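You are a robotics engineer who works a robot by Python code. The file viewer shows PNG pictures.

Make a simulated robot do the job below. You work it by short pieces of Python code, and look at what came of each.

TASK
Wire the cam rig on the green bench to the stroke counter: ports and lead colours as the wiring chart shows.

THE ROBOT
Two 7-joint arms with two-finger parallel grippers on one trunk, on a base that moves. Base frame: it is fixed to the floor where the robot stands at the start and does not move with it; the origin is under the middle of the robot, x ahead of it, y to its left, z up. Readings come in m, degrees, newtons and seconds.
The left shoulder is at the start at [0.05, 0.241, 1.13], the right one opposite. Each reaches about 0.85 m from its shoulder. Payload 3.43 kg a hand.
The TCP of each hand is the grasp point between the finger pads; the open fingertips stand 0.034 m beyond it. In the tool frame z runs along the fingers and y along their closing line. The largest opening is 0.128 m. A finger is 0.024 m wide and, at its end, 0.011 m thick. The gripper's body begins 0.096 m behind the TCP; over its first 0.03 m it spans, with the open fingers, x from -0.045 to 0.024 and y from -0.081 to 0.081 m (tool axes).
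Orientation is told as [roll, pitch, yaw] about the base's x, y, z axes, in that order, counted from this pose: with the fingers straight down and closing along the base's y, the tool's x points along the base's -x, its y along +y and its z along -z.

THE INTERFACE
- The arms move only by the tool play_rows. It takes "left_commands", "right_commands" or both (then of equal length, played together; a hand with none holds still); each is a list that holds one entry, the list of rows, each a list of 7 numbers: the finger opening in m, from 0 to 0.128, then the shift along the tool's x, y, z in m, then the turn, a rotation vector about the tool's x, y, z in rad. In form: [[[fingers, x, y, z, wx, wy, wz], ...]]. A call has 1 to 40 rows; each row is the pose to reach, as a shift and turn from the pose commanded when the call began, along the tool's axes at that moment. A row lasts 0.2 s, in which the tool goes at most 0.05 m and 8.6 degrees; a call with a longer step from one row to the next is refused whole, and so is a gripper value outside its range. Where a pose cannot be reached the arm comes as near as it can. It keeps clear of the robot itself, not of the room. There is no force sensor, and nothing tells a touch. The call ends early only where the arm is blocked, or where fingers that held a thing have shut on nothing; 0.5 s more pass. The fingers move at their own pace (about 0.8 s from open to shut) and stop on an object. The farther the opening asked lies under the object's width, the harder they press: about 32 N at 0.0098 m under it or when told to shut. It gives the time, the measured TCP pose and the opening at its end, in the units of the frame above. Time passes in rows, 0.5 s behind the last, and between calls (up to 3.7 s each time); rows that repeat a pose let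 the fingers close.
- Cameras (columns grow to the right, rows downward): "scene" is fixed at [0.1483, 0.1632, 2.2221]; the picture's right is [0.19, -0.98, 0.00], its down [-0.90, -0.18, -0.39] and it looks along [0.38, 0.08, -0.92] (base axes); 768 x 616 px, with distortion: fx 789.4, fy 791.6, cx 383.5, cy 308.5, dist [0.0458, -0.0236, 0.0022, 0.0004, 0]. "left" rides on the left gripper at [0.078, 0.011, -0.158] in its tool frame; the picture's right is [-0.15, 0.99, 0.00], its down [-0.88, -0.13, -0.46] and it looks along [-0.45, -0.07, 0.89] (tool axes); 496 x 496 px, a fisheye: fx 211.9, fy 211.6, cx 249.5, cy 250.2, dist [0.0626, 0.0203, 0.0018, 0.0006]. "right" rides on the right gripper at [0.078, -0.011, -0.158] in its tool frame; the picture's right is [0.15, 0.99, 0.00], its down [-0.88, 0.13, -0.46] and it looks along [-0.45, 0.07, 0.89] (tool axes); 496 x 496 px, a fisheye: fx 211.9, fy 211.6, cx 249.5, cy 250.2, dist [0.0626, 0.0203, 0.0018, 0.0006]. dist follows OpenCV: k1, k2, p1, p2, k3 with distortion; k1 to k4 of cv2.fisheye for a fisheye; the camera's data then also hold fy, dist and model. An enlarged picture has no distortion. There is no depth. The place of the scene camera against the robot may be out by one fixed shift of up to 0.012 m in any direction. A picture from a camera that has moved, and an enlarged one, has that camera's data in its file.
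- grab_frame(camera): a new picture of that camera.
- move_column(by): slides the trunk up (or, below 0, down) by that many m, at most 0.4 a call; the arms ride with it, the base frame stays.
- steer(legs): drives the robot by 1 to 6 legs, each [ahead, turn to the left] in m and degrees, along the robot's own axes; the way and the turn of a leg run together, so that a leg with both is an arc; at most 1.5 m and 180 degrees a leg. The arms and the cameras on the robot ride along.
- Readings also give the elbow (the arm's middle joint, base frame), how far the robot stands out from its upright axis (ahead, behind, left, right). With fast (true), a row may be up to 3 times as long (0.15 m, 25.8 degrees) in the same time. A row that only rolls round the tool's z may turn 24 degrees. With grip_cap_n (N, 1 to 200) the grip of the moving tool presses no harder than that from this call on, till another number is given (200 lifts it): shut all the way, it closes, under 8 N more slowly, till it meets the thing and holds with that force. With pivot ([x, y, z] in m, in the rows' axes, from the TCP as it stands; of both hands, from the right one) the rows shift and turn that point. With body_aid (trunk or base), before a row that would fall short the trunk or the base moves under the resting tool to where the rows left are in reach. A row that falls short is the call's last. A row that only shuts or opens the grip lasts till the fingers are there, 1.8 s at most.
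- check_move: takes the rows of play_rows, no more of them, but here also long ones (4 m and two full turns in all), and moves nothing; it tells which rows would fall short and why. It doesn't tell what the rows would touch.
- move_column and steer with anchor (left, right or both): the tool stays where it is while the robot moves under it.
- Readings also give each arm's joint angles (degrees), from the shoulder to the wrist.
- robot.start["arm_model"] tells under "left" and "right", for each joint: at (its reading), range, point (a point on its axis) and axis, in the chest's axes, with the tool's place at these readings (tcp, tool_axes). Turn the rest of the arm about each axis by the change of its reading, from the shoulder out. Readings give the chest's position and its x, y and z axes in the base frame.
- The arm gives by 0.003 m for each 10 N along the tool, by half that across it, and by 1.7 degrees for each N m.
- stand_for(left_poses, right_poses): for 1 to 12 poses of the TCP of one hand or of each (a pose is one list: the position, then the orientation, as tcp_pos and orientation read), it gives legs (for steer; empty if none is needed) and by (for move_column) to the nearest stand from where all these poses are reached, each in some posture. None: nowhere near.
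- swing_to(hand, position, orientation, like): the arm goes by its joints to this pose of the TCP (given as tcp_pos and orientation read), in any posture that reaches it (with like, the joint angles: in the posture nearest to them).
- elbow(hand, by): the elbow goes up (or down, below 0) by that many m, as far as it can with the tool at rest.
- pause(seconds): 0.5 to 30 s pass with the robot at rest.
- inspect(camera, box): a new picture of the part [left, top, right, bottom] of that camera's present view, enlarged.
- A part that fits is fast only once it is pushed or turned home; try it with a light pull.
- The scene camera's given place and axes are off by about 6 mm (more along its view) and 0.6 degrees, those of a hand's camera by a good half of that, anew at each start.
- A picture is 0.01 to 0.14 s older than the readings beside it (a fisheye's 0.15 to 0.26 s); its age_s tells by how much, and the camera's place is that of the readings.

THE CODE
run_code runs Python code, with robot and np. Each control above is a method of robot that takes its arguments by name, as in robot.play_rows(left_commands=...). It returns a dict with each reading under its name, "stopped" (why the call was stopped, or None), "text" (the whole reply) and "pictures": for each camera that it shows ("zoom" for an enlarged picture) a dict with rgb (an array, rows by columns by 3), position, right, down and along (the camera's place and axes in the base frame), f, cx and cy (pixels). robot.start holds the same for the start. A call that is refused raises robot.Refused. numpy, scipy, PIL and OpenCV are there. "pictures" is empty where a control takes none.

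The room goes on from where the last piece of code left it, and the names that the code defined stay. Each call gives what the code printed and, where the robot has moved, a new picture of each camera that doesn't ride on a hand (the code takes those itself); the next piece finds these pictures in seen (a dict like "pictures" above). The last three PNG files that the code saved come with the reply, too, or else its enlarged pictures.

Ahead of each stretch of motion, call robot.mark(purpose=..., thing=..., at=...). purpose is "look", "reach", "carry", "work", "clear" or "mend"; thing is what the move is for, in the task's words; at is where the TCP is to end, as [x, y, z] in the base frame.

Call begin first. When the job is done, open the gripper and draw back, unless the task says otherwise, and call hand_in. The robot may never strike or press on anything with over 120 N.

Request:
begin()

```text
The code runs in /workdir/runs/start0.
clock: 0.0
left_tcp_pos: [0.2866, 0.2384, 1.1488]
left_orientation: [-0.2, 0.0, 0.0]
left_opening: 0.1278
left_joint angles: [-10.3, 129.9, 50.5, 118.2, -38.5, 96.6, -126.5]
left_elbow: [0.103, 0.4682, 1.3329]
right_tcp_pos: [0.4379, -0.0398, 1.1325]
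right_orientation: [-0.1, 0.0, -0.1]
right_opening: 0.1279
right_joint angles: [116.6, 14.0, -82.6, 78.0, 113.4, -107.9, 69.4]
right_elbow: [0.3213, -0.2974, 1.2667]
trunk travel left (down, up): [-0.301, 0.1]
robot x, y, heading: [-0.0005, -0.0006, -0.1]
stands out: [0.484, 0.28, 0.541, 0.361]
chest position: [0.0002, 0.0003, 1.1289]
chest axes: [[1.0, 0.0, 0.0], [0.0, 1.0, 0.0], [0.0, 0.0, 1.0]]
at 0 s; pictures: scene
```

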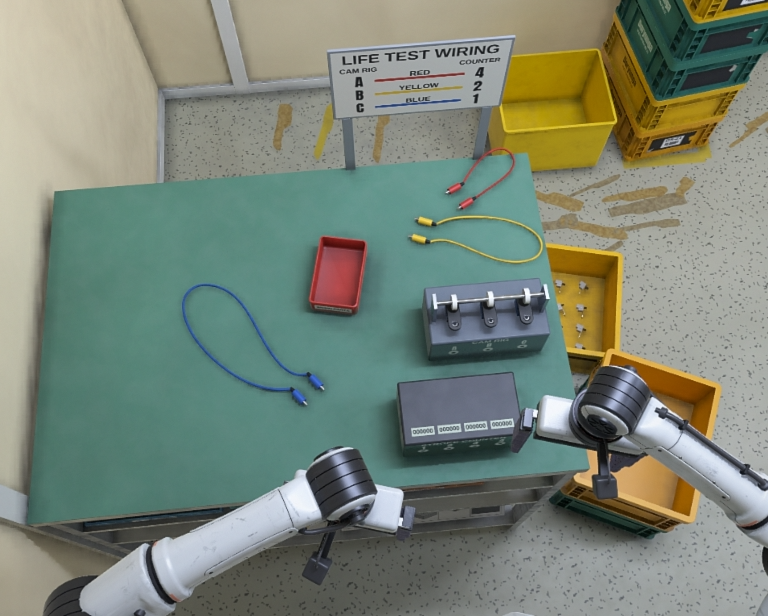

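```python
from PIL import Image
import cv2, json
print(robot.start.keys())
print(robot.start['arm_model'])
P=robot.start['pictures']['scene']
print({k:v for k,v in P.items() if k!='rgb'})
def save(p,name):
    Image.fromarray(p['rgb']).save(name)
r=robot.inspect(camera='scene',box=[320,20,530,130]); save(r['pictures']['zoom'],'a.png')
print({k:v for k,v in r['pictures']['zoom'].items() if k!='rgb'}, r['pictures']['zoom']['rgb'].shape)
r=robot.inspect(camera='scene',box=[410,265,560,375]); save(r['pictures']['zoom'],'b.png'); Zrig=r['pictures']['zoom']
r=robot.inspect(camera='scene',box=[390,360,540,470]); save(r['pictures']['zoom'],'c.png'); Zcnt=r['pictures']['zoom']
```

```text
dict_keys(['stopped', 'text', 'clock', 'left_tcp_pos', 'left_orientation', 'left_opening', 'left_joint angles', 'left_elbow', 'right_tcp_pos', 'right_orientation', 'right_opening', 'right_joint angles', 'right_elbow', 'trunk travel left (down, up)', 'robot x, y, heading', 'stands out', 'chest position', 'chest axes', 'pictures', 'arm_model'])
{'left': {'at': [-10.31, 129.9, 50.47, 118.18, -38.51, 96.58, -126.48], 'range': [[-66.0, 170.0], [-23.0, 147.0], [-147.0, 147.0], [2.0, 144.0], [-164.0, 164.0], [-115.0, 115.0], [-172.0, 172.0]], 'point': [[0.05, 0.1767, 0.0], [0.05, 0.2411, 0.0], [0.0607, 0.3125, 0.0587], [0.1002, 0.4691, 0.205], [0.1659, 0.4013, 0.2316], [0.2865, 0.2384, 0.255], [0.2865, 0.2384, 0.2]], 'axis': [[0.0, -1.0, 0.0], [0.9839, 0.0, -0.1789], [-0.1148, -0.7672, -0.6311], [0.6715, 0.4082, -0.6184], [-0.5911, 0.7984, -0.1148], [0.8037, 0.5951, 0.0003], [-0.0003, 0.0, 1.0]], 'slides': [False, False, False, False, False, False, False], 'tcp': [0.2866, 0.2384, 0.019], 'tool_axes': [[-1.0, -0.0005, -0.0003], [-0.0005, 1.0, 0.0], [0.0003, 0.0, -1.0]]}, 'right': {'at': [116.56, 14.04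, -82.6, 78.02, 113.42, -107.94, 69.43], 'range': [[-66.0, 170.0], [-23.0, 147.0], [-147.0, 147.0], [2.0, 144.0], [-164.0, 164.0], [-115.0, 115.0], [-172.0, 172.0]], 'point': [[0.05, -0.1768, 0.0], [0.05, -0.2412, 0.0], [0.1307, -0.2637, 0.0403], [0.3221, -0.2971, 0.1389], [0.3706, -0.2204, 0.1761], [0.4388, -0.0387, 0.2389], [0.4388, -0.0387, 0.1839]], 'axis': [[0.0, -1.0, 0.0], [0.4472, 0.0, -0.8944], [0.8677, -0.2427, 0.4338], [-0.4714, -0.1249, 0.873], [0.3344, 0.8907, 0.308], [0.9362, -0.3514, 0.0], [0.0, 0.0, -1.0]], 'slides': [False, False, False, False, False, False, False], 'tcp': [0.4388, -0.0387, 0.0029], 'tool_axes': [[-1.0, 0.0001, 0.0], [0.0001, 1.0, 0.0], [0.0, 0.0, -1.0]]}}
{'position': array([0.1483, 0.1632, 2.2221]), 'right': array([ 0.1936, -0.9811,  0.    ]), 'down': array([-0.9025, -0.1781, -0.3922]), 'along': array([ 0.3848,  0.0759, -0.9199]), 'f': 789.4, 'cx': 383.5, 'cy': 308.5, 'fy': 791.6, 'dist': array([ 0.0458, -0.0236,  0.0022,  0.0004,  0.    ]), 'model': 'radial', 'age_s': 0.089}
{'position': array([0.1483, 0.1632, 2.2221]), 'right': array([ 0.1936, -0.9811,  0.    ]), 'down': array([-0.9025, -0.1781, -0.3922]), 'along': array([ 0.3848,  0.0759, -0.9199]), 'f': 2893.6, 'cx': 232.5, 'cy': 1127.7, 'age_s': 0.089} (614, 768, 3)
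at 0 s; pictures: a.png, b.png, c.png
```

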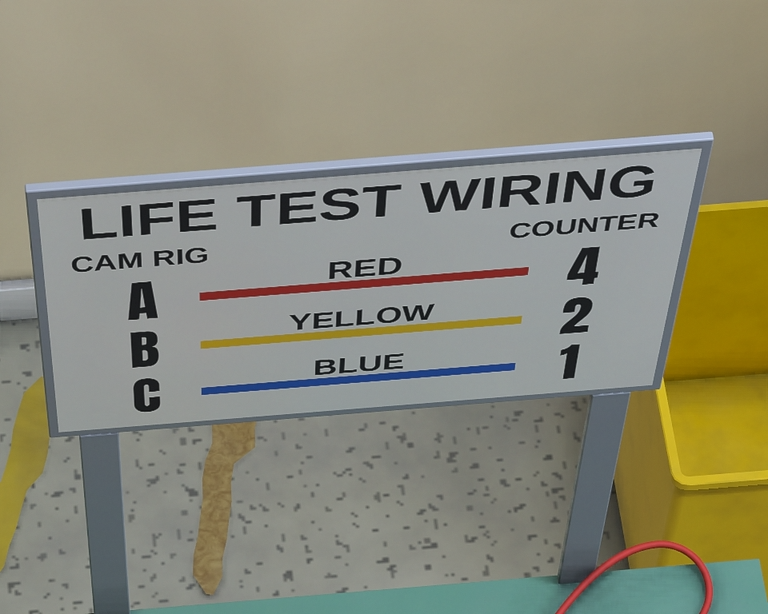

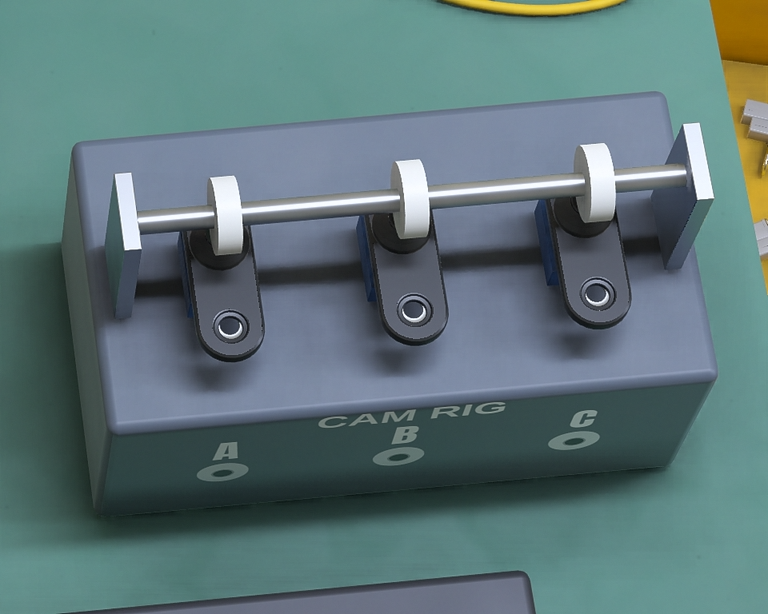

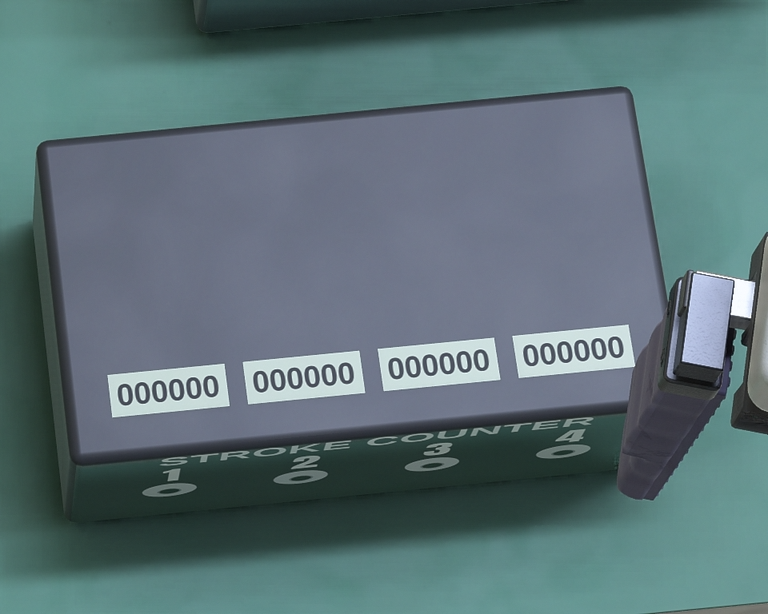

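```python
r=robot.inspect(camera='scene',box=[400,140,560,270]); save(r['pictures']['zoom'],'a.png'); Zry=r['pictures']['zoom']
r=robot.inspect(camera='scene',box=[240,340,360,436]); save(r['pictures']['zoom'],'b.png'); Zb=r['pictures']['zoom']
L0=robot.grab_frame(camera='left')['pictures']['left']
R0=robot.grab_frame(camera='right')['pictures']['right']
Image.fromarray(np.hstack([L0['rgb'],R0['rgb']])).resize((1984,992),Image.LANCZOS).save('c.png')
print({k:v for k,v in R0.items() if k!='rgb'})
```

```text
{'position': array([ 0.3604, -0.0503,  1.2904]), 'right': array([-1.456e-01,  9.893e-01,  5.000e-04]), 'down': array([0.8805, 0.1293, 0.456 ]), 'along': array([ 0.4511,  0.0668, -0.8899]), 'f': 211.9, 'cx': 249.5, 'cy': 250.2, 'fy': 211.6, 'dist': array([0.0626, 0.0203, 0.0018, 0.0006]), 'model': 'fisheye', 'age_s': 0.156}
at 0 s; pictures: a.png, b.png, c.png
```

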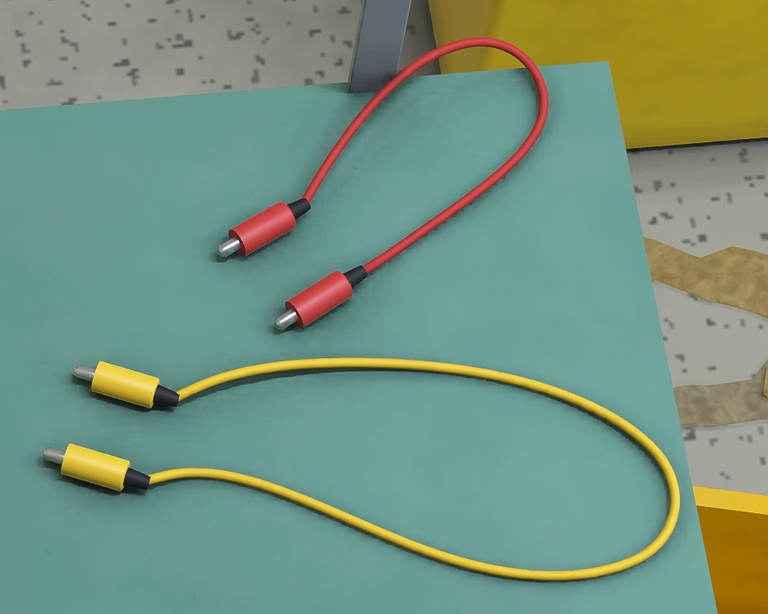

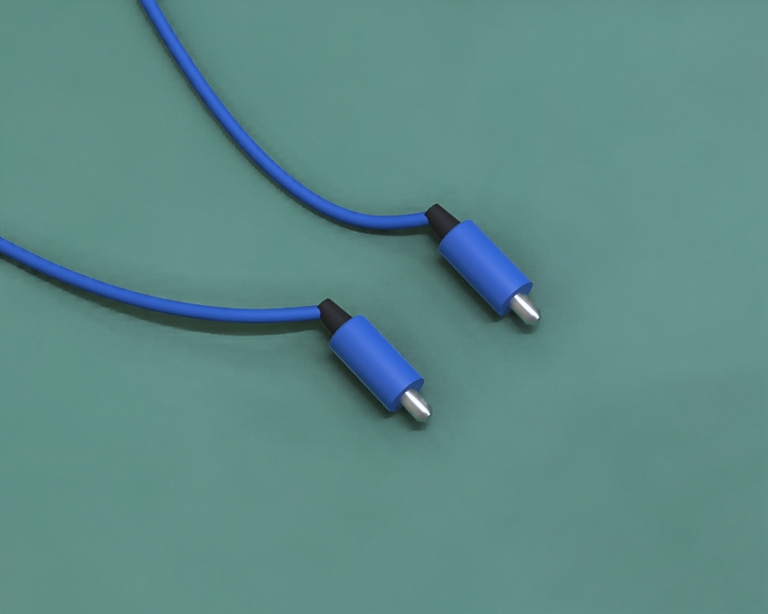

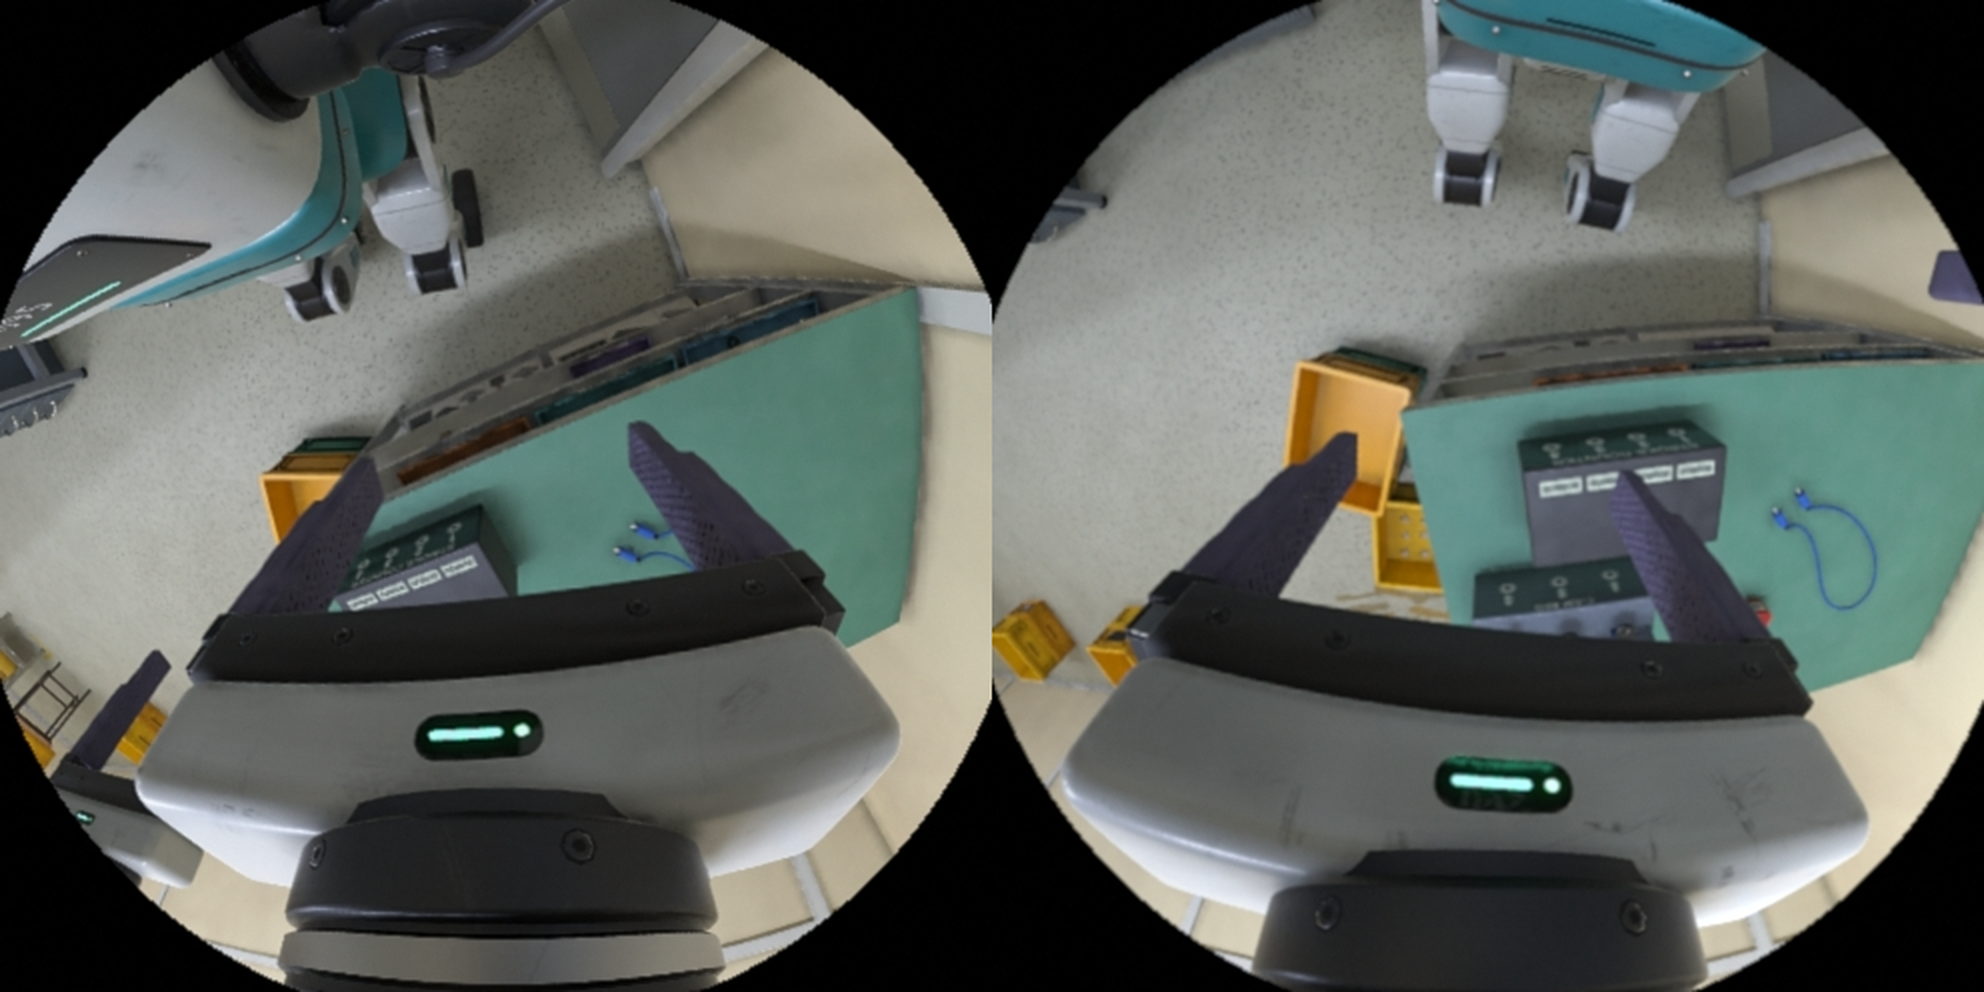

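```python
S0=robot.start['pictures']['scene']
def insp(cam,box,name=None):
    z=robot.inspect(camera=cam,box=[int(b) for b in box])['pictures']['zoom']
    if name: save(z,name)
    return z
ZR1=insp('right',[255,195,375,315],'a.png')
ZR2=insp('right',[365,225,455,315],'b.png')
ZL1=insp('left',[160,225,270,335],'c.png')
for z in (ZR1,ZR2,ZL1): print({k:v for k,v in z.items() if k!='rgb'},z['rgb'].shape)
```

```text
{'position': array([ 0.3604, -0.0503,  1.2904]), 'right': array([-1.456e-01,  9.893e-01,  5.000e-04]), 'down': array([0.8805, 0.1293, 0.456 ]), 'along': array([ 0.4511,  0.0668, -0.8899]), 'f': 768.3, 'cx': -20.3, 'cy': 227.2, 'age_s': 0.156} (496, 496, 3)
{'position': array([ 0.3604, -0.0503,  1.2904]), 'right': array([-1.456e-01,  9.893e-01,  5.000e-04]), 'down': array([0.8805, 0.1293, 0.456 ]), 'along': array([ 0.4511,  0.0668, -0.8899]), 'f': 678.5, 'cx': -403.0, 'cy': 159.7, 'age_s': 0.156} (496, 496, 3)
{'position': array([0.2095, 0.2503, 1.3076]), 'right': array([ 0.1432,  0.9897, -0.    ]), 'down': array([ 0.881 , -0.1275,  0.4556]), 'along': array([ 0.4509, -0.0652, -0.8902]), 'f': 875.9, 'cx': 406.8, 'cy': 109.9, 'age_s': 0.193} (496, 496, 3)
at 0 s; pictures: a.png, b.png, c.png
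```

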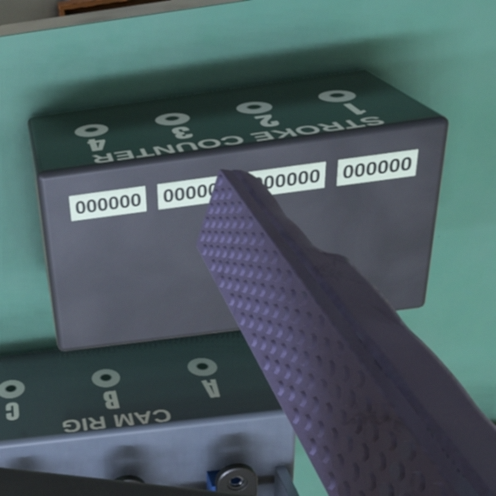

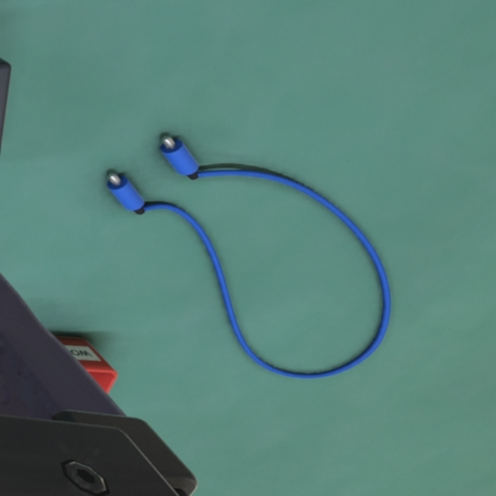

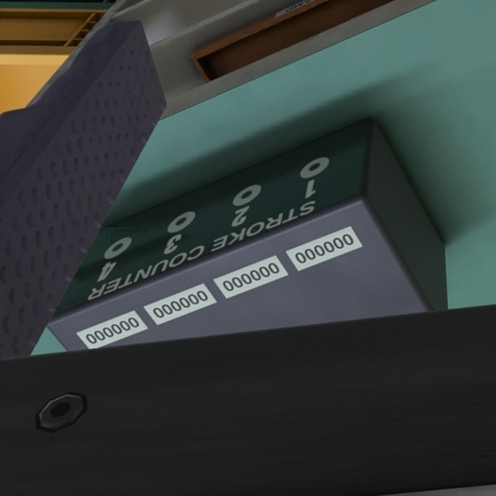

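```python
np.set_printoptions(precision=4,suppress=True,linewidth=160)
def ray(p,u,v):
    f=p['f']; fy=p.get('fy',f)
    K=np.array([[f,0,p['cx']],[0,fy,p['cy']],[0,0,1.]])
    m=p.get('model')
    pt=np.array([[[u,v]]],float)
    if m=='fisheye': x,y=cv2.fisheye.undistortPoints(pt,K,np.array(p['dist'],float))[0,0]
    elif m: x,y=cv2.undistortPoints(pt,K,np.array(p['dist'],float))[0,0]
    else: x,y=(u-p['cx'])/f,(v-p['cy'])/fy
    d=np.array(p['right'])*x+np.array(p['down'])*y+np.array(p['along'])
    return np.array(p['position']),d/np.linalg.norm(d)
def proj(p,X):
    d=np.array(X,float)-p['position']
    c=np.array([d@p['right'],d@p['down'],d@p['along']])
    f=p['f']; fy=p.get('fy',f)
    K=np.array([[f,0,p['cx']],[0,fy,p['cy']],[0,0,1.]])
    m=p.get('model')
    if m=='fisheye': return cv2.fisheye.projectPoints(c.reshape(1,1,3),np.zeros(3),np.zeros(3),K,np.array(p['dist'],float))[0][0,0]
    if m: return cv2.projectPoints(c.reshape(1,1,3),np.zeros(3),np.zeros(3),K,np.array(p['dist'],float))[0][0,0]
    return np.array([c[0]/c[2]*f+p['cx'],c[1]/c[2]*fy+p['cy']])
def tri(*obs):
    A=np.zeros((3,3));b=np.zeros(3);rs=[]
    for p,u,v in obs:
        o,d=ray(p,u,v);M=np.eye(3)-np.outer(d,d);A+=M;b+=M@o;rs.append((o,M))
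    X=np.linalg.solve(A,b)
    return X,np.array([np.linalg.norm(M@(X-o)) for o,M in rs])
def onz(p,u,v,z):
    o,d=ray(p,u,v); return o+d*(z-o[2])/d[2]
print('1',tri((Zcnt,169,490),(ZR1,337,96),(ZL1,314,168)), tri((ZR1,337,96),(ZL1,314,168)))
print('2',tri((Zcnt,300,478),(ZR1,254,108),(ZL1,246,195)), tri((ZR1,254,108),(ZL1,246,195)))
print('3',tri((Zcnt,431,465),(ZR1,172,120),(ZL1,181,222)), tri((ZR1,172,120),(ZL1,181,222)))
print('4',tri((Zcnt,563,452),(ZR1,91,131),(ZL1,117,247)), tri((ZR1,91,131),(ZL1,117,247)))
print('A',tri((Zrig,222,472),(ZR1,202,367)))
print('B',tri((Zrig,398,456),(ZR1,105,378)))
print('C',tri((Zrig,574,440),(ZR1,10,389)))
print('cnt top FL',tri((Zcnt,73,461),(ZR1,446,119),(ZL1,364,197)))
print('cnt bot FL',tri((Zcnt,68,520),(ZR1,366,69),(ZL1,372,118)))
print('cnt top BL',tri((Zcnt,40,143),(ZR1,425,306)))
print('cnt top BR',tri((Zcnt,630,88),(ZR1,60,350)))
print('blue tip1',tri((Zb,428,417),(ZR2,164,136)))
print('blue tip2',tri((Zb,537,321),(ZR2,110,173)))
print('blue back1',tri((Zb,324,302),(ZR2,195,177)))
print('blue back2',tri((Zb,432,208),(ZR2,142,212)))
```

```text
1 (array([0.4594, 0.1601, 0.8808]), array([0.0055, 0.0029, 0.0042])) (array([0.4571, 0.1623, 0.8805]), array([0.0021, 0.0021]))
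2 (array([0.4728, 0.1176, 0.8788]), array([0.0051, 0.0032, 0.004 ])) (array([0.4705, 0.1196, 0.8792]), array([0.0024, 0.0024]))
3 (array([0.4867, 0.0749, 0.8765]), array([0.0046, 0.0033, 0.0036])) (array([0.4844, 0.0768, 0.8775]), array([0.0024, 0.0024]))
4 (array([0.5005, 0.0314, 0.8741]), array([0.0043, 0.0035, 0.0036])) (array([0.4978, 0.0334, 0.876 ]), array([0.0027, 0.0027]))
A (array([0.6441, 0.1352, 0.8913]), array([0.0021, 0.0021]))
B (array([0.663 , 0.0758, 0.8891]), array([0.0018, 0.0018]))
C (array([0.6819, 0.016 , 0.8874]), array([0.0017, 0.0017]))
cnt top FL (array([0.4513, 0.1922, 0.9298]), array([0.0052, 0.0026, 0.0038]))
cnt bot FL (array([0.4514, 0.1924, 0.8419]), array([0.0059, 0.0026, 0.0038]))
cnt top BL (array([0.5521, 0.2194, 0.9423]), array([0.0027, 0.0027]))
cnt top BR (array([0.6118, 0.031 , 0.9369]), array([0.0021, 0.0021]))
blue tip1 (array([0.5058, 0.3735, 0.8593]), array([0.003, 0.003]))
blue tip2 (array([0.5389, 0.3501, 0.8593]), array([0.0029, 0.0029]))
blue back1 (array([0.5318, 0.4094, 0.8625]), array([0.0029, 0.0029]))
blue back2 (array([0.5647, 0.3862, 0.8627]), array([0.0028, 0.0028]))
at 0 s; pictures: none, as the robot has not moved
```

```python
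for nm,(u,v) in dict(FL=(27,525),FR=(588,468),BR=(527,153),BL=(55,191)).items(): print(nm,onz(S0,u,v,0.84))
for nm,(u,v) in dict(r1tip=(219,252),r1back=(309,204),r2tip=(277,325),r2back=(366,270),y1tip=(74,371),y1back=(179,399),y2tip=(43,453),y2back=(149,482)).items(): print(nm,onz(Zry,u,v,0.848))
def length(p,pts,z): 
    Q=np.array([onz(p,u,v,z) for u,v in pts]); return np.linalg.norm(np.diff(Q,axis=0),axis=1).sum()
print('red',length(Zry,[(309,200),(330,160),(360,118),(400,77),(440,52),(480,41),(515,52),(538,78),(544,108),(530,145),(495,178),(450,212),(400,247),(366,270)],0.843))
print('yel',length(Zry,[(179,397),(230,375),(290,364),(360,362),(450,368),(530,384),(600,411),(650,447),(674,490),(668,530),(635,560),(580,575),(520,573),(450,558),(380,532),(310,503),(250,480),(200,472),(149,481)],0.843))
print('blue',length(S0,[(291,389),(268,389),(240,379),(212,358),(192,333),(183,308),(187,292),(203,285),(222,288),(241,303),(255,327),(272,354),(289,371),(308,374)],0.843))
ZR3=insp('right',[170,10,350,190],'a.png')
ZL3=insp('left',[110,20,290,200],'b.png')
ZS3=insp('scene',[280,215,400,325],'c.png')
```

```text
FL [0.2222 0.7911 0.84  ]
FR [ 0.5    -0.1309  0.84  ]
BR [1.1269 0.0533 0.84  ]
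BL [0.8509 0.9774 0.84  ]
r1tip [0.9941 0.2035 0.848 ]
r1back [1.025  0.1696 0.848 ]
r2tip [0.9636 0.1737 0.848 ]
r2back [0.9974 0.1409 0.848 ]
y1tip [0.9252 0.2537 0.848 ]
y1back [0.9206 0.2083 0.848 ]
y2tip [0.8844 0.2594 0.848 ]
y2back [0.8796 0.2139 0.848 ]
red 0.2819407138888699
yel 0.4794970743486673
blue 0.6417263497908019
at 0 s; pictures: a.png, b.png, c.png
```

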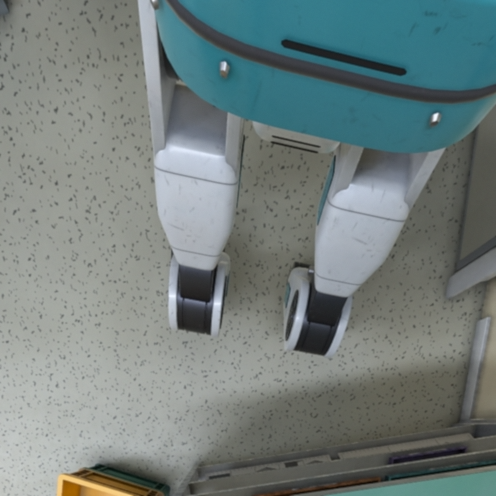

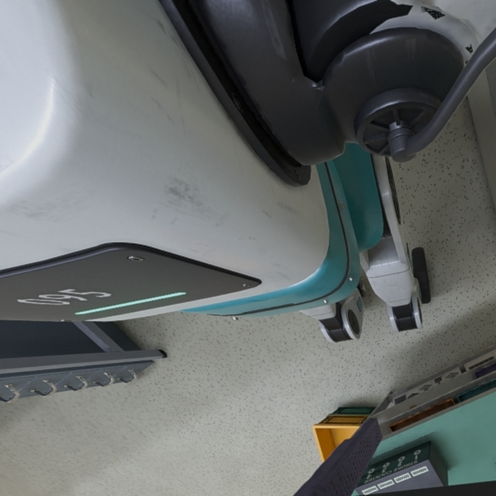

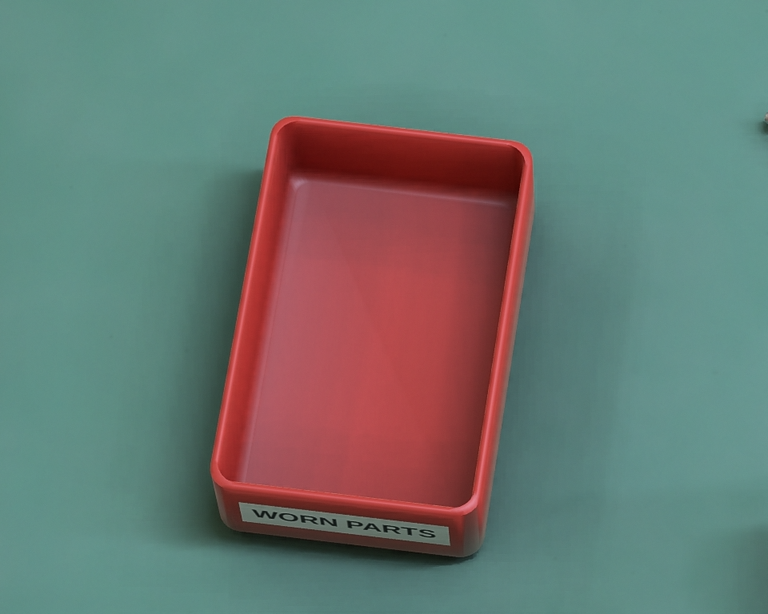

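```python
print(tri((ZR3,195,333),(ZL3,342,341)),tri((ZR3,311,354),(ZL3,406,330)))
print(tri((ZR3,225,70),(ZL3,236,318)),tri((ZR3,435,120),(ZL3,326,302)))
from scipy.spatial.transform import Rotation as Rot
R0m=np.diag([-1.,1,-1])
def Rof(o): return Rot.from_euler('xyz',o,degrees=True).as_matrix()@R0m
def Oof(R): return Rot.from_matrix(R@R0m.T).as_euler('xyz',degrees=True)
import inspect as _i
print([m for m in dir(robot) if not m.startswith('_')])
for hand in ('left','right'):
  for poses in ([[0.98,0.158,0.878,0,0,136]],[[0.98,0.158,0.878,0,0,-44]],[[0.882,0.237,0.878,0,0,84]],[[0.63,0.13,0.91,0,0,17],[0.665,0.01,0.91,0,0,17],[0.48,0.025,0.91,0,0,17],[0.44,0.155,0.91,0,0,17]]):
    try:
        r=robot.stand_for(**{hand+'_poses':poses}); print(hand,poses[0],r['text'] if isinstance(r,dict) else r)
    except Exception as e: print(hand,poses,e)
ZS4=insp('scene',[430,130,540,220],'a.png')
```

```text
(array([ 0.1839, -0.131 ,  0.4063]), array([0.0058, 0.0058])) (array([0.184 , 0.1303, 0.4153]), array([0.0069, 0.0069]))
(array([ 0.1371, -0.0782,  0.9168]), array([0.0015, 0.0015])) (array([0.1384, 0.0795, 0.9205]), array([0.0009, 0.0009]))
['Refused', 'start']
left [0.98, 0.158, 0.878, 0, 0, 136] legs: [[0.0, 29.4], [1.3768, 0.0], [0.0, 60.6]]
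by: 0.1
left [0.98, 0.158, 0.878, 0, 0, -44] legs: [[0.0, 29.4], [1.3768, 0.0], [0.0, 60.6]]
by: 0.1
left [0.882, 0.237, 0.878, 0, 0, 84] legs: [[0.0, -26.6], [0.1677, 0.0], [0.0, -33.4]]
by: 0.0
left [0.63, 0.13, 0.91, 0, 0, 17] legs: [[0.0, -26.6], [0.1677, 0.0], [0.0, 26.6]]
by: 0.0
right [0.98, 0.158, 0.878, 0, 0, 136] legs: [[0.0, 29.4], [1.3768, 0.0], [0.0, -29.4]]
by: 0.0
right [0.98, 0.158, 0.878, 0, 0, -44] legs: [[0.0, 29.4], [1.3768, 0.0], [0.0, -29.4]]
by: 0.0
right [0.882, 0.237, 0.878, 0, 0, 84] legs: [[0.0, 29.4], [1.3768, 0.0], [0.0, -29.4]]
by: 0.0
right [0.63, 0.13, 0.91, 0, 0, 17] legs: [[0.0, 63.4], [0.1677, 0.0], [0.0, -48.4]]
by: 0.0
at 0 s; pictures: scene, a.png
```

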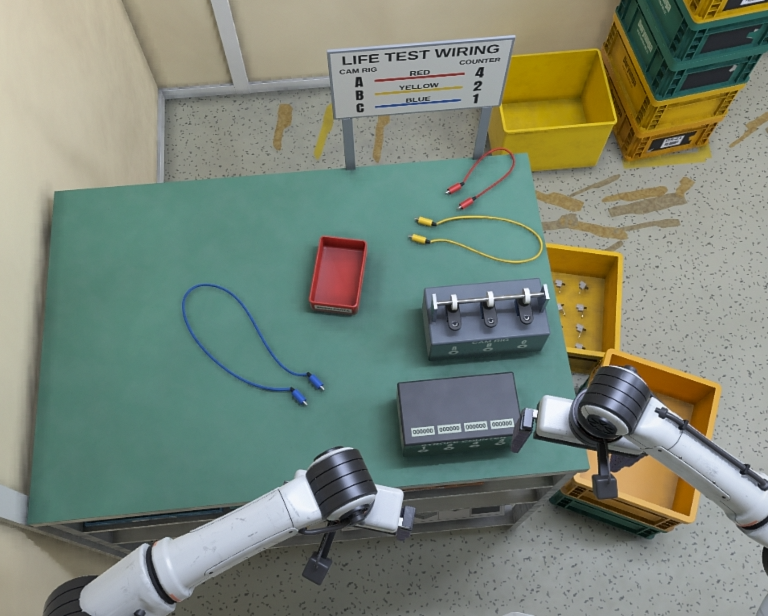

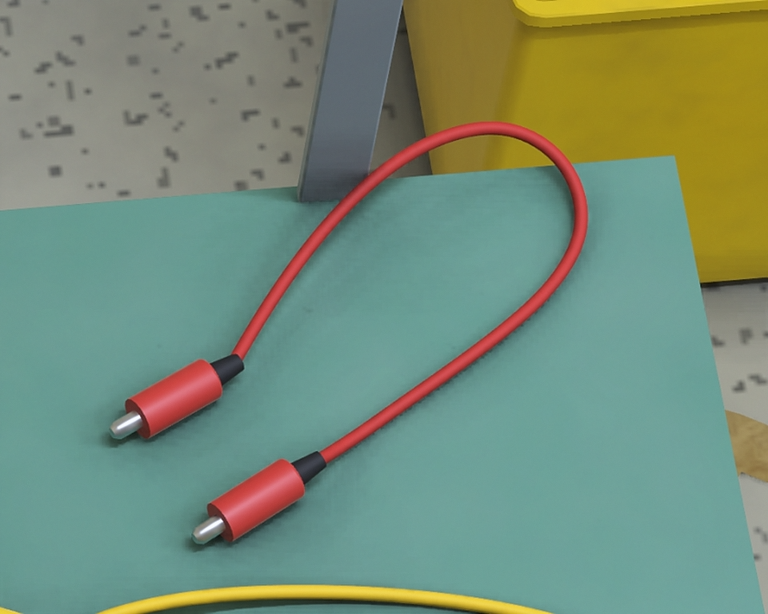

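```python
ZL4=insp('left',[140,60,260,180],'a.png')
ZL5=insp('left',[120,170,260,310],'b.png')
ZS5=insp('scene',[440,330,740,570],'c.png')
for uv in [(412,247),(425,247),(430,303),(420,303)]: print(onz(ZL3,*uv,0.1))
```

```text
[-0.1511  0.1813  0.1   ]
[-0.1428  0.2389  0.1   ]
[0.068  0.2268 0.1   ]
[0.0609 0.1779 0.1   ]
at 0 s; pictures: a.png, b.png, c.png
```

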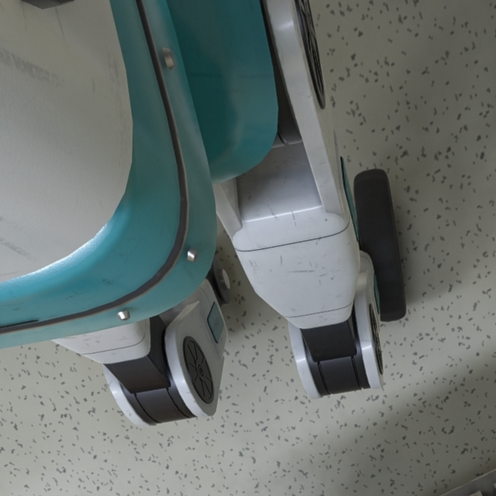

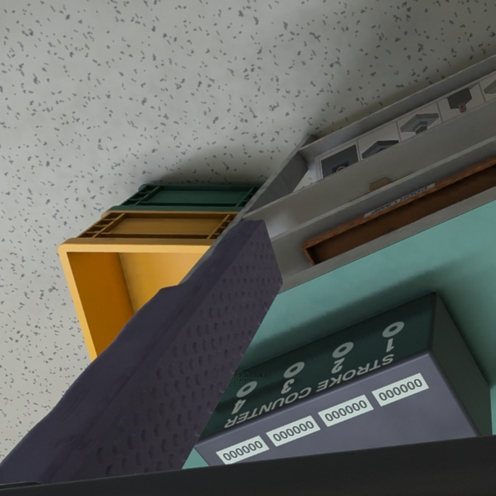

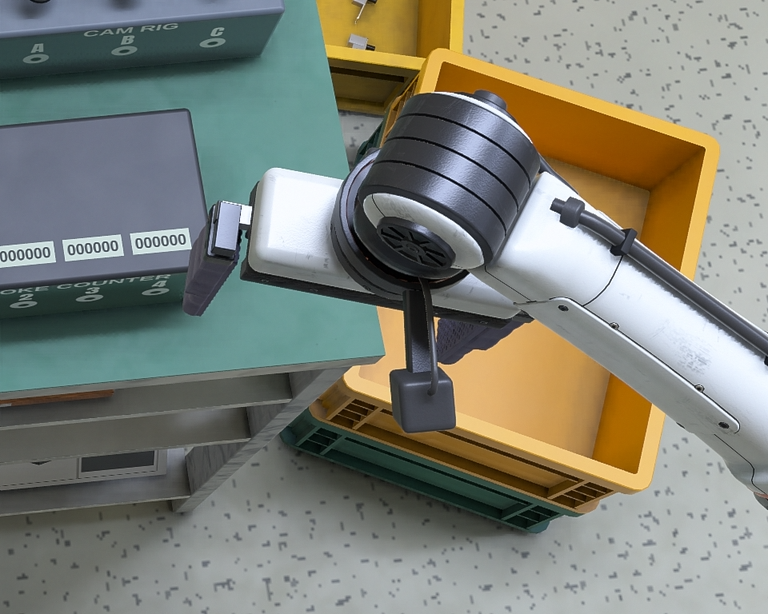

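```python
BY=np.radians(16.8); nU=np.array([np.cos(BY),np.sin(BY),0]); nW=np.array([-np.sin(BY),np.cos(BY),0]); ez=np.array([0,0,1.])
def uw(p): return np.array([p@nU,p@nW,p[2]])
def xyz(u,w,z): return u*nU+w*nW+z*ez
X,_=tri((ZS5,645,488),(ZL5,58,247)); print('crate corner',X,uw(X),_)
print('crate other',uw(onz(ZS5,345,378,X[2])), 'floor',uw(onz(ZS5,283,440,0)),uw(onz(ZS5,545,532,0)))
print('bench foot',uw(onz(ZS5,192,511,0)),uw(onz(ZL5,307,134,0)))
print('bench corner',uw(tri((S0,588,468),(R0,206,205))[0]))
AM=robot.start['arm_model']
def fk(hand,q,full=False):
    m=AM[hand]; R=np.eye(3); t=np.zeros(3); pts=[];axs=[]
    for i in range(7):
        a=np.array(m['axis'][i]);a=a/np.linalg.norm(a);p=np.array(m['point'][i])
        pts.append(R@p+t);axs.append(R@a)
        Ri=cv2.Rodrigues(a*np.radians(q[i]-m['at'][i]))[0]
        t=R@(p-Ri@p)+t; R=R@Ri
    P=R@np.array(m['tcp'])+t; T=R@np.array(m['tool_axes']).T
    return (P,T,np.array(pts),np.array(axs)) if full else (P,T)
def ik(hand,P,T,q0,it=60,marg=3):
    rg=np.array(AM[hand]['range']);q=np.array(q0,float)
    for k in range(it):
        p,R,pts,axs=fk(hand,q,True)
        e=np.r_[P-p,0.25*cv2.Rodrigues(T@R.T)[0].ravel()]
        if np.linalg.norm(e)<2e-4: break
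        J=np.vstack([np.cross(axs,p-pts).T,0.25*axs.T])
        free=np.ones(7)
        for _ in range(2):
            Jf=J*free
            dq=Jf.T@np.linalg.solve(Jf@Jf.T+4e-4*np.eye(6),e)
            bad=((q<=rg[:,0]+marg+1e-6)&(dq<0))|((q>=rg[:,1]-marg-1e-6)&(dq>0))
            if not bad.any(): break
            free[bad]=0
        dq=np.degrees(dq); s=np.abs(dq).max()
        if s>20: dq*=20/s
        q=np.clip(q+dq,rg[:,0]+marg,rg[:,1]-marg)
    return q,np.linalg.norm(e)
q=list(AM['left']['at'])
for e in (2,10,20,30,40,60,120,144):
    q[3]=e; _,_,pts,_=fk('left',q,True); print(e,np.linalg.norm(pts[5]-pts[1]))
for nm,(u,v) in dict(r1tip=(219,252),r1back=(309,204),r2tip=(277,325),r2back=(366,270),y1tip=(74,371),y1back=(179,399),y2tip=(43,453),y2back=(149,482)).items(): print(nm,uw(onz(Zry,u,v,0.848)))
print('chart',[uw(onz(S0,u,v,0.84)) for u,v in [(350,169),(478,158)]])
for u,v in [(334,119),(501,106),(327,50),(515,36)]:
    o,d=ray(S0,u,v); print(uw(o+d*(1.085-o@nU)/(d@nU)))
print('tray',[uw(onz(ZS3,u,v,0.88)) for u,v in [(277,118),(533,143),(480,512),(210,480)]],uw(onz(ZS3,475,556,0.84)))
```

```text
crate corner [ 0.5637 -0.509   0.2673] [ 0.3925 -0.6502  0.2673] [0.004 0.004]
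crate other [ 0.5254 -0.3904  0.2673] floor [ 0.5125 -0.3802  0.    ] [ 0.3908 -0.6383  0.    ]
bench foot [ 0.4487 -0.2708  0.    ] [ 0.4352 -0.2409  0.    ]
bench corner [ 0.4477 -0.2799  0.7907]
2 0.6107038843446657
10 0.6112616722023403
20 0.6077732680274812
30 0.5996606057580705
40 0.5869854799060159
60 0.5483680811562722
120 0.33977298359552044
144 0.22674199180248106
r1tip [ 1.0105 -0.0925  0.848 ]
r1back [ 1.0303 -0.1339  0.848 ]
r2tip [ 0.9727 -0.1122  0.848 ]
r2back [ 0.9956 -0.1534  0.848 ]
y1tip [ 0.9591 -0.0245  0.848 ]
y1back [ 0.9415 -0.0667  0.848 ]
y2tip [ 0.9217 -0.0073  0.848 ]
y2back [ 0.9039 -0.0495  0.848 ]
chart [array([1.092 , 0.0935, 0.84  ]), array([ 1.0923, -0.1722,  0.84  ])]
[1.085  0.1165 1.0195]
[ 1.085  -0.1943  1.0171]
[1.085  0.1173 1.2018]
[ 1.085  -0.192   1.1994]
tray [array([0.9206, 0.162 , 0.88  ]), array([0.9023, 0.0754, 0.88  ]), array([0.7671, 0.1052, 0.88  ]), array([0.7873, 0.1932, 0.88  ])] [0.7683 0.108  0.84  ]
at 0 s; pictures: none, as the robot has not moved
```

```python
def Rz(a): return Rot.from_euler('z',a,degrees=True).as_matrix()
def handR(yaw,lean=0,roll=0):
    # pin points along yaw; lean>0: hand body leans to the cable side; roll>0: body leans to the plug's left
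    return Rz(yaw)@Rot.from_euler('x',-roll,degrees=True).as_matrix()@Rot.from_euler('y',-lean,degrees=True).as_matrix()@R0m
def tochest(P,T,st,h=1.129):
    Rb=Rz(st[2]); return Rb.T@(P-np.array([st[0],st[1],h])),Rb.T@T
def simulate(st,wps,q,h=1.129,hand='left'):
    p,T=fk(hand,q); Rb=Rz(st[2]); p=Rb@p+np.array([st[0],st[1],h]); 
    prev=np.r_[uw(p),Oof(Rb@T)[2],0,0]
    for nm,w in wps:
        w=np.array(w,float); worst=0
        for s in np.linspace(0,1,16)[1:]:
            c=prev+(w-prev)*s
            q,e=ik(hand,*tochest(xyz(*c[:3]),handR(*c[3:]),st,h),q); worst=max(worst,e)
        pts=fk(hand,q,True)[2]
        print(f'{nm:8s}',np.round(q),f'e={e:.4f} worst={worst:.4f} reach={np.linalg.norm(pts[5]-pts[1]):.3f} elbow',np.round(uw(Rb@pts[3]+[st[0],st[1],h]),2))
        prev=w
    return q
for (u,w,th) in [(0.16,-0.35,-60),(0.16,-0.40,-50)]:
    a=xyz(u,w,0); st=(a[0],a[1],th+16.8); print(st,'shoulder',uw(a+Rz(st[2])@[0.05,0.241,0]))
    simulate(st,[('redup',(0.96,-0.14,0.98,136,4,6)),('red',(0.982,-0.135,0.876,136,4,6)),('lift',(0.85,-0.03,1.12,110,4,0)),('lay',(0.55,0.12,1.13,60,4,0)),('Aup',(0.63,-0.057,1.02,17,4,0)),('Apre',(0.63,-0.057,0.913,17,4,0)),('Aup',(0.63,-0.057,1.06,17,4,0)),('yel',(0.912,-0.03,0.876,84,4,0)),('lift',(0.8,0.03,1.15,70,4,0)),('lay',(0.55,0.1,1.3,40,4,0)),('Bpre',(0.63,-0.119,0.913,17,4,0))],AM['left']['at'])
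ZL6=insp('left',[10,315,100,405],'a.png')
ZL7=insp('left',[290,190,410,310],'b.png')
ZS7=insp('scene',[490,380,630,510],'c.png')
```

```text
(np.float64(0.2543322485356958), np.float64(-0.2888167366251081), -43.2) shoulder [ 0.3937 -0.2728  0.    ]
redup    [ 37. 100. -34.  50. -93.  96. -46.] e=0.0002 worst=0.0002 reach=0.569 elbow [ 0.65 -0.11  1.17]
red      [ 36.  91. -44.  41. -90.  83. -50.] e=0.0001 worst=0.0002 reach=0.586 elbow [ 0.67 -0.13  1.13]
lift     [ 40. 128. -49.  56. -69. 104. -86.] e=0.0000 worst=0.0002 reach=0.558 elbow [ 0.56 -0.06  1.28]
lay      [  56.  144.  -65.   20.  -81.  112. -169.] e=0.1773 worst=0.1773 reach=0.608 elbow [ 0.47 -0.01  1.27]
Aup      [  83.  144.  -61.  112.  -77.  112. -147.] e=0.1097 worst=0.1863 reach=0.376 elbow [0.45 0.03 1.17]
Apre     [  97.  144.  -80.  115.  -90.  112. -148.] e=0.1197 worst=0.1197 reach=0.360 elbow [0.45 0.03 1.1 ]
Aup      [  80.  144.  -60.  110.  -75.  112. -149.] e=0.0741 worst=0.1418 reach=0.383 elbow [0.45 0.03 1.18]
yel      [  99.  111.  -96.   55.  -98.   89. -109.] e=0.0001 worst=0.0991 reach=0.560 elbow [ 0.6  -0.05  1.11]
lift     [  55.  133.  -47.   58.  -80.  112. -132.] e=0.0001 worst=0.0001 reach=0.554 elbow [ 0.52 -0.02  1.26]
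lay      [  42.  144.  -54.   37.  -74.  112. -169.] e=0.2028 worst=0.2028 reach=0.591 elbow [ 0.49 -0.04  1.32]
Bpre     [ 102.  144.  -81.  130.  -90.  112. -134.] e=0.1078 worst=0.2743 reach=0.293 elbow [0.45 0.03 1.08]
(np.float64(0.2687838383829194), np.float64(-0.3366827115017115), -33.2) shoulder [ 0.3768 -0.2834  0.    ]
redup    [  68.   73.  -19.   40. -142.  110.  -61.] e=0.0001 worst=0.0002 reach=0.588 elbow [ 0.66 -0.17  1.11]
red      [  61.   68.  -19.   25. -141.   94.  -64.] e=0.0001 worst=0.0002 reach=0.604 elbow [ 0.67 -0.19  1.09]
lift     [ 27. 113. -18.  47. -86. 112. -89.] e=0.0001 worst=0.0002 reach=0.576 elbow [ 0.57 -0.07  1.24]
lay      [  71.  144.  -51.   57.  -91.  112. -163.] e=0.0825 worst=0.1053 reach=0.556 elbow [0.38 0.01 1.22]
Aup      [  92.  144.  -64.  115.  -81.  112. -157.] e=0.0376 worst=0.1242 reach=0.360 elbow [0.37 0.03 1.13]
Apre     [ 107.  144.  -83.  118.  -96.  112. -157.] e=0.0934 worst=0.0934 reach=0.349 elbow [0.38 0.02 1.06]
Aup      [  84.  144.  -57.  112.  -75.  112. -157.] e=0.0138 worst=0.1070 reach=0.374 elbow [0.37 0.03 1.16]
yel      [  82.   96.  -89.   44.  -88.   84. -114.] e=0.0000 worst=0.0001 reach=0.580 elbow [ 0.61 -0.07  1.13]
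lift     [  42.  122.  -33.   49.  -83.  112. -136.] e=0.0001 worst=0.0001 reach=0.571 elbow [ 0.52 -0.04  1.26]
lay      [  51.  144.  -40.   54.  -79.  112. -169.] e=0.1507 worst=0.1507 reach=0.562 elbow [ 0.41 -0.02  1.3 ]
Bpre     [ 113.  144.  -89.  130.  -98.  112. -146.] e=0.0183 worst=0.1405 reach=0.296 elbow [0.39 0.01 1.03]
at 0 s; pictures: a.png, b.png, c.png
```

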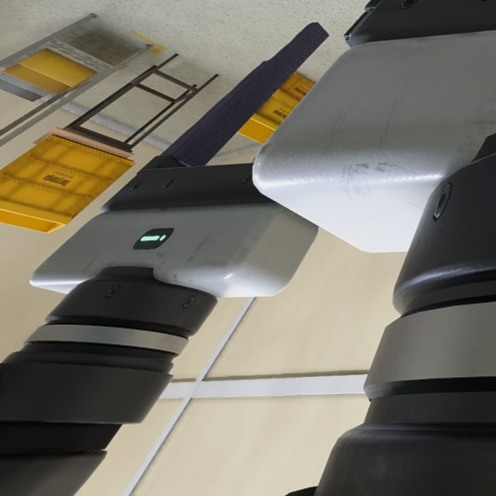

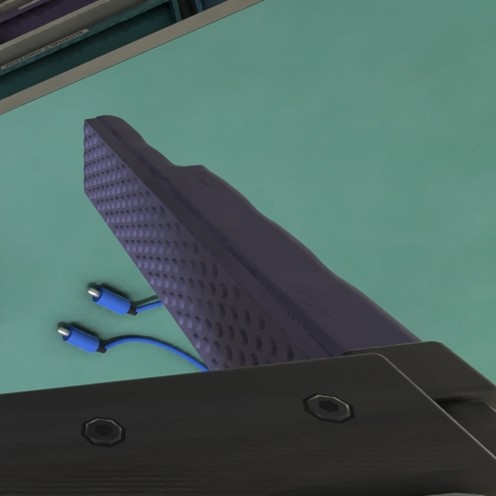

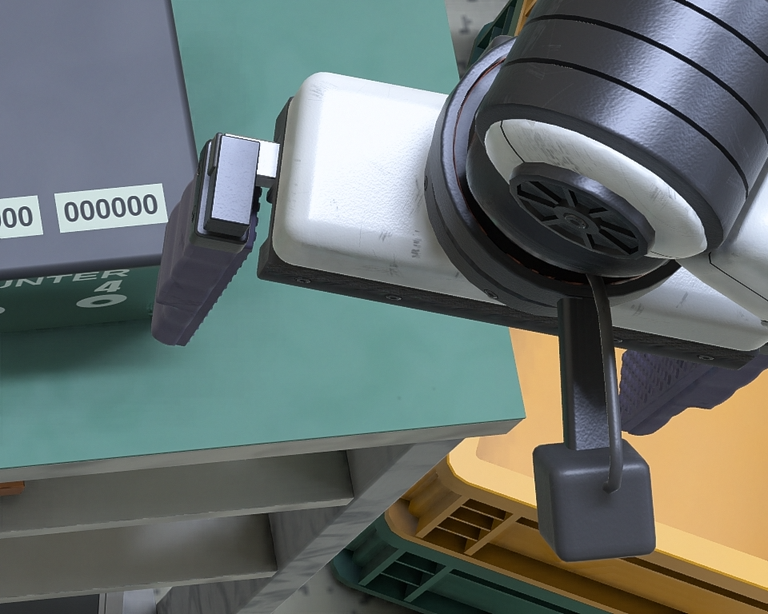

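```python
def stand(u,w,th):
    a=xyz(u,w,0); return (a[0],a[1],th+16.8)
for h in (1.129,1.20):
    print('h',h)
    q=simulate(stand(0.155,-0.25,-57),[('redup',(0.96,-0.14,0.98,136,3,5)),('red',(0.982,-0.135,0.876,136,3,5)),('lift',(0.88,-0.1,1.10,110,3,0))],AM['left']['at'],h)
    q=simulate(stand(0.155,-0.25,10),[('lay',(0.55,0.12,1.15,90,3,0)),('Aup',(0.63,-0.057,1.02,17,3,0)),('Apre',(0.63,-0.057,0.913,17,3,0)),('Aup',(0.63,-0.057,1.02,17,3,0)),('r2',(0.53,0.12,0.876,130,3,0)),('4up',(0.455,-0.114,1.0,17,3,0)),('4',(0.455,-0.114,0.91,17,3,0)),('1',(0.455,0.02,0.91,17,3,0)),('blue',(0.61,0.225,0.876,234,3,0)),('Cpre',(0.63,-0.18,0.913,17,3,0))],q,h)
for p,uv in [(ZR1,(0,36)),(ZR1,(240,0)),(ZL1,(170,116)),(ZL1,(430,3)),(ZL5,(285,290)),(ZL5,(495,190)),(ZS7,(524,417)),(ZS7,(0,468))]: print(uw(onz(p,*uv,0.842)))
print(tri((ZL4,372,389),(ZR3,329,358)),tri((ZL4,320,396),(ZR3,294,349)),tri((ZL4,192,416),(ZR3,211,334)))
```

```text
h 1.129
redup    [  65.   75.  -30.   50. -126.  112.  -41.] e=0.0002 worst=0.0002 reach=0.570 elbow [ 0.68 -0.07  1.11]
red      [  53.   72.  -30.   41. -121.   96.  -43.] e=0.0002 worst=0.0002 reach=0.586 elbow [ 0.68 -0.08  1.08]
lift     [ 17. 108.  -3.  64. -83. 112. -59.] e=0.0000 worst=0.0011 reach=0.540 elbow [0.63 0.01 1.23]
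lay      [-27. 143.  42.  85. -48.  94. -88.] e=0.0000 worst=0.0001 reach=0.475 elbow [0.26 0.19 1.35]
Aup      [ -63.  144.   77.   98.  -71.   81. -130.] e=0.0439 worst=0.0439 reach=0.431 elbow [0.37 0.2  1.24]
Apre     [ -63.  144.   60.  104.  -74.   63. -129.] e=0.0538 worst=0.0538 reach=0.406 elbow [0.37 0.2  1.24]
Aup      [ -63.  144.   77.   98.  -71.   81. -130.] e=0.0439 worst=0.0524 reach=0.431 elbow [0.37 0.2  1.24]
r2       [-63. 126.  52. 108. -81.  74. -29.] e=0.0000 worst=0.0351 reach=0.390 elbow [0.3  0.27 1.21]
4up      [-63. 144.  94. 127. -72.  90. -97.] e=0.0174 worst=0.0174 reach=0.309 elbow [0.36 0.2  1.25]
4        [-63. 144.  68. 133. -81.  67. -98.] e=0.0285 worst=0.1354 reach=0.282 elbow [0.37 0.2  1.24]
1        [ -60.  125.   60.  133.  -83.   75. -117.] e=0.0000 worst=0.0223 reach=0.282 elbow [0.29 0.27 1.22]
blue     [-63. 137.  37.  73. -57.  69.  40.] e=0.0002 worst=0.0002 reach=0.515 elbow [0.34 0.23 1.22]
Cpre     [ -63.  144.   64.  114.  -77.   55. -118.] e=0.1258 worst=0.1258 reach=0.367 elbow [0.37 0.2  1.24]
h 1.2
redup    [  46.   78.  -24.   53. -116.  101.  -37.] e=0.0000 worst=0.0002 reach=0.564 elbow [ 0.67 -0.05  1.16]
red      [  45.   68.  -27.   36. -120.   87.  -44.] e=0.0001 worst=0.0002 reach=0.592 elbow [ 0.68 -0.09  1.13]
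lift     [ 30. 108. -27.  72. -79. 100. -56.] e=0.0000 worst=0.0002 reach=0.517 elbow [0.62 0.03 1.29]
lay      [-31. 139.  40.  95. -53.  85. -84.] e=0.0000 worst=0.0002 reach=0.441 elbow [0.26 0.21 1.4 ]
Aup      [ -63.  144.   66.  102.  -73.   69. -130.] e=0.0477 worst=0.0477 reach=0.415 elbow [0.37 0.2  1.31]
Apre     [ -63.  144.   50.  108.  -78.   50. -128.] e=0.0742 worst=0.0742 reach=0.392 elbow [0.37 0.2  1.31]
Aup      [ -63.  144.   66.  102.  -73.   69. -130.] e=0.0477 worst=0.0716 reach=0.415 elbow [0.37 0.2  1.31]
r2       [-63. 135.  36. 106. -80.  56. -28.] e=0.0000 worst=0.0404 reach=0.399 elbow [0.33 0.24 1.29]
4up      [-63. 144.  72. 132. -78.  70. -99.] e=0.0246 worst=0.0246 reach=0.286 elbow [0.37 0.2  1.31]
4        [-63. 144.  53. 134. -92.  54. -97.] e=0.0501 worst=0.0501 reach=0.273 elbow [0.37 0.2  1.31]
1        [ -59.  132.   43.  132.  -93.   58. -113.] e=0.0000 worst=0.0440 reach=0.286 elbow [0.32 0.25 1.3 ]
blue     [-63. 144.  19.  76. -43.  51.  35.] e=0.0137 worst=0.0137 reach=0.506 elbow [0.36 0.21 1.3 ]
Cpre     [ -63.  144.   55.  116.  -82.   45. -117.] e=0.1453 worst=0.1453 reach=0.356 elbow [0.37 0.2  1.31]
[ 0.4359 -0.1558  0.842 ]
[ 0.4357 -0.0178  0.842 ]
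[ 0.4325 -0.0521  0.842 ]
[0.4332 0.1186 0.842 ]
[ 0.4315 -0.0521  0.842 ]
[0.4261 0.1347 0.842 ]
[ 0.4395 -0.272   0.842 ]
[ 0.4399 -0.0775  0.842 ]
(array([0.185 , 0.1759, 0.4044]), array([0.0049, 0.0049])) (array([0.1802, 0.0961, 0.3915]), array([0.0024, 0.0024])) (array([ 0.1807, -0.0956,  0.4001]), array([0.0043, 0.0043]))
at 0 s; pictures: none, as the robot has not moved
```

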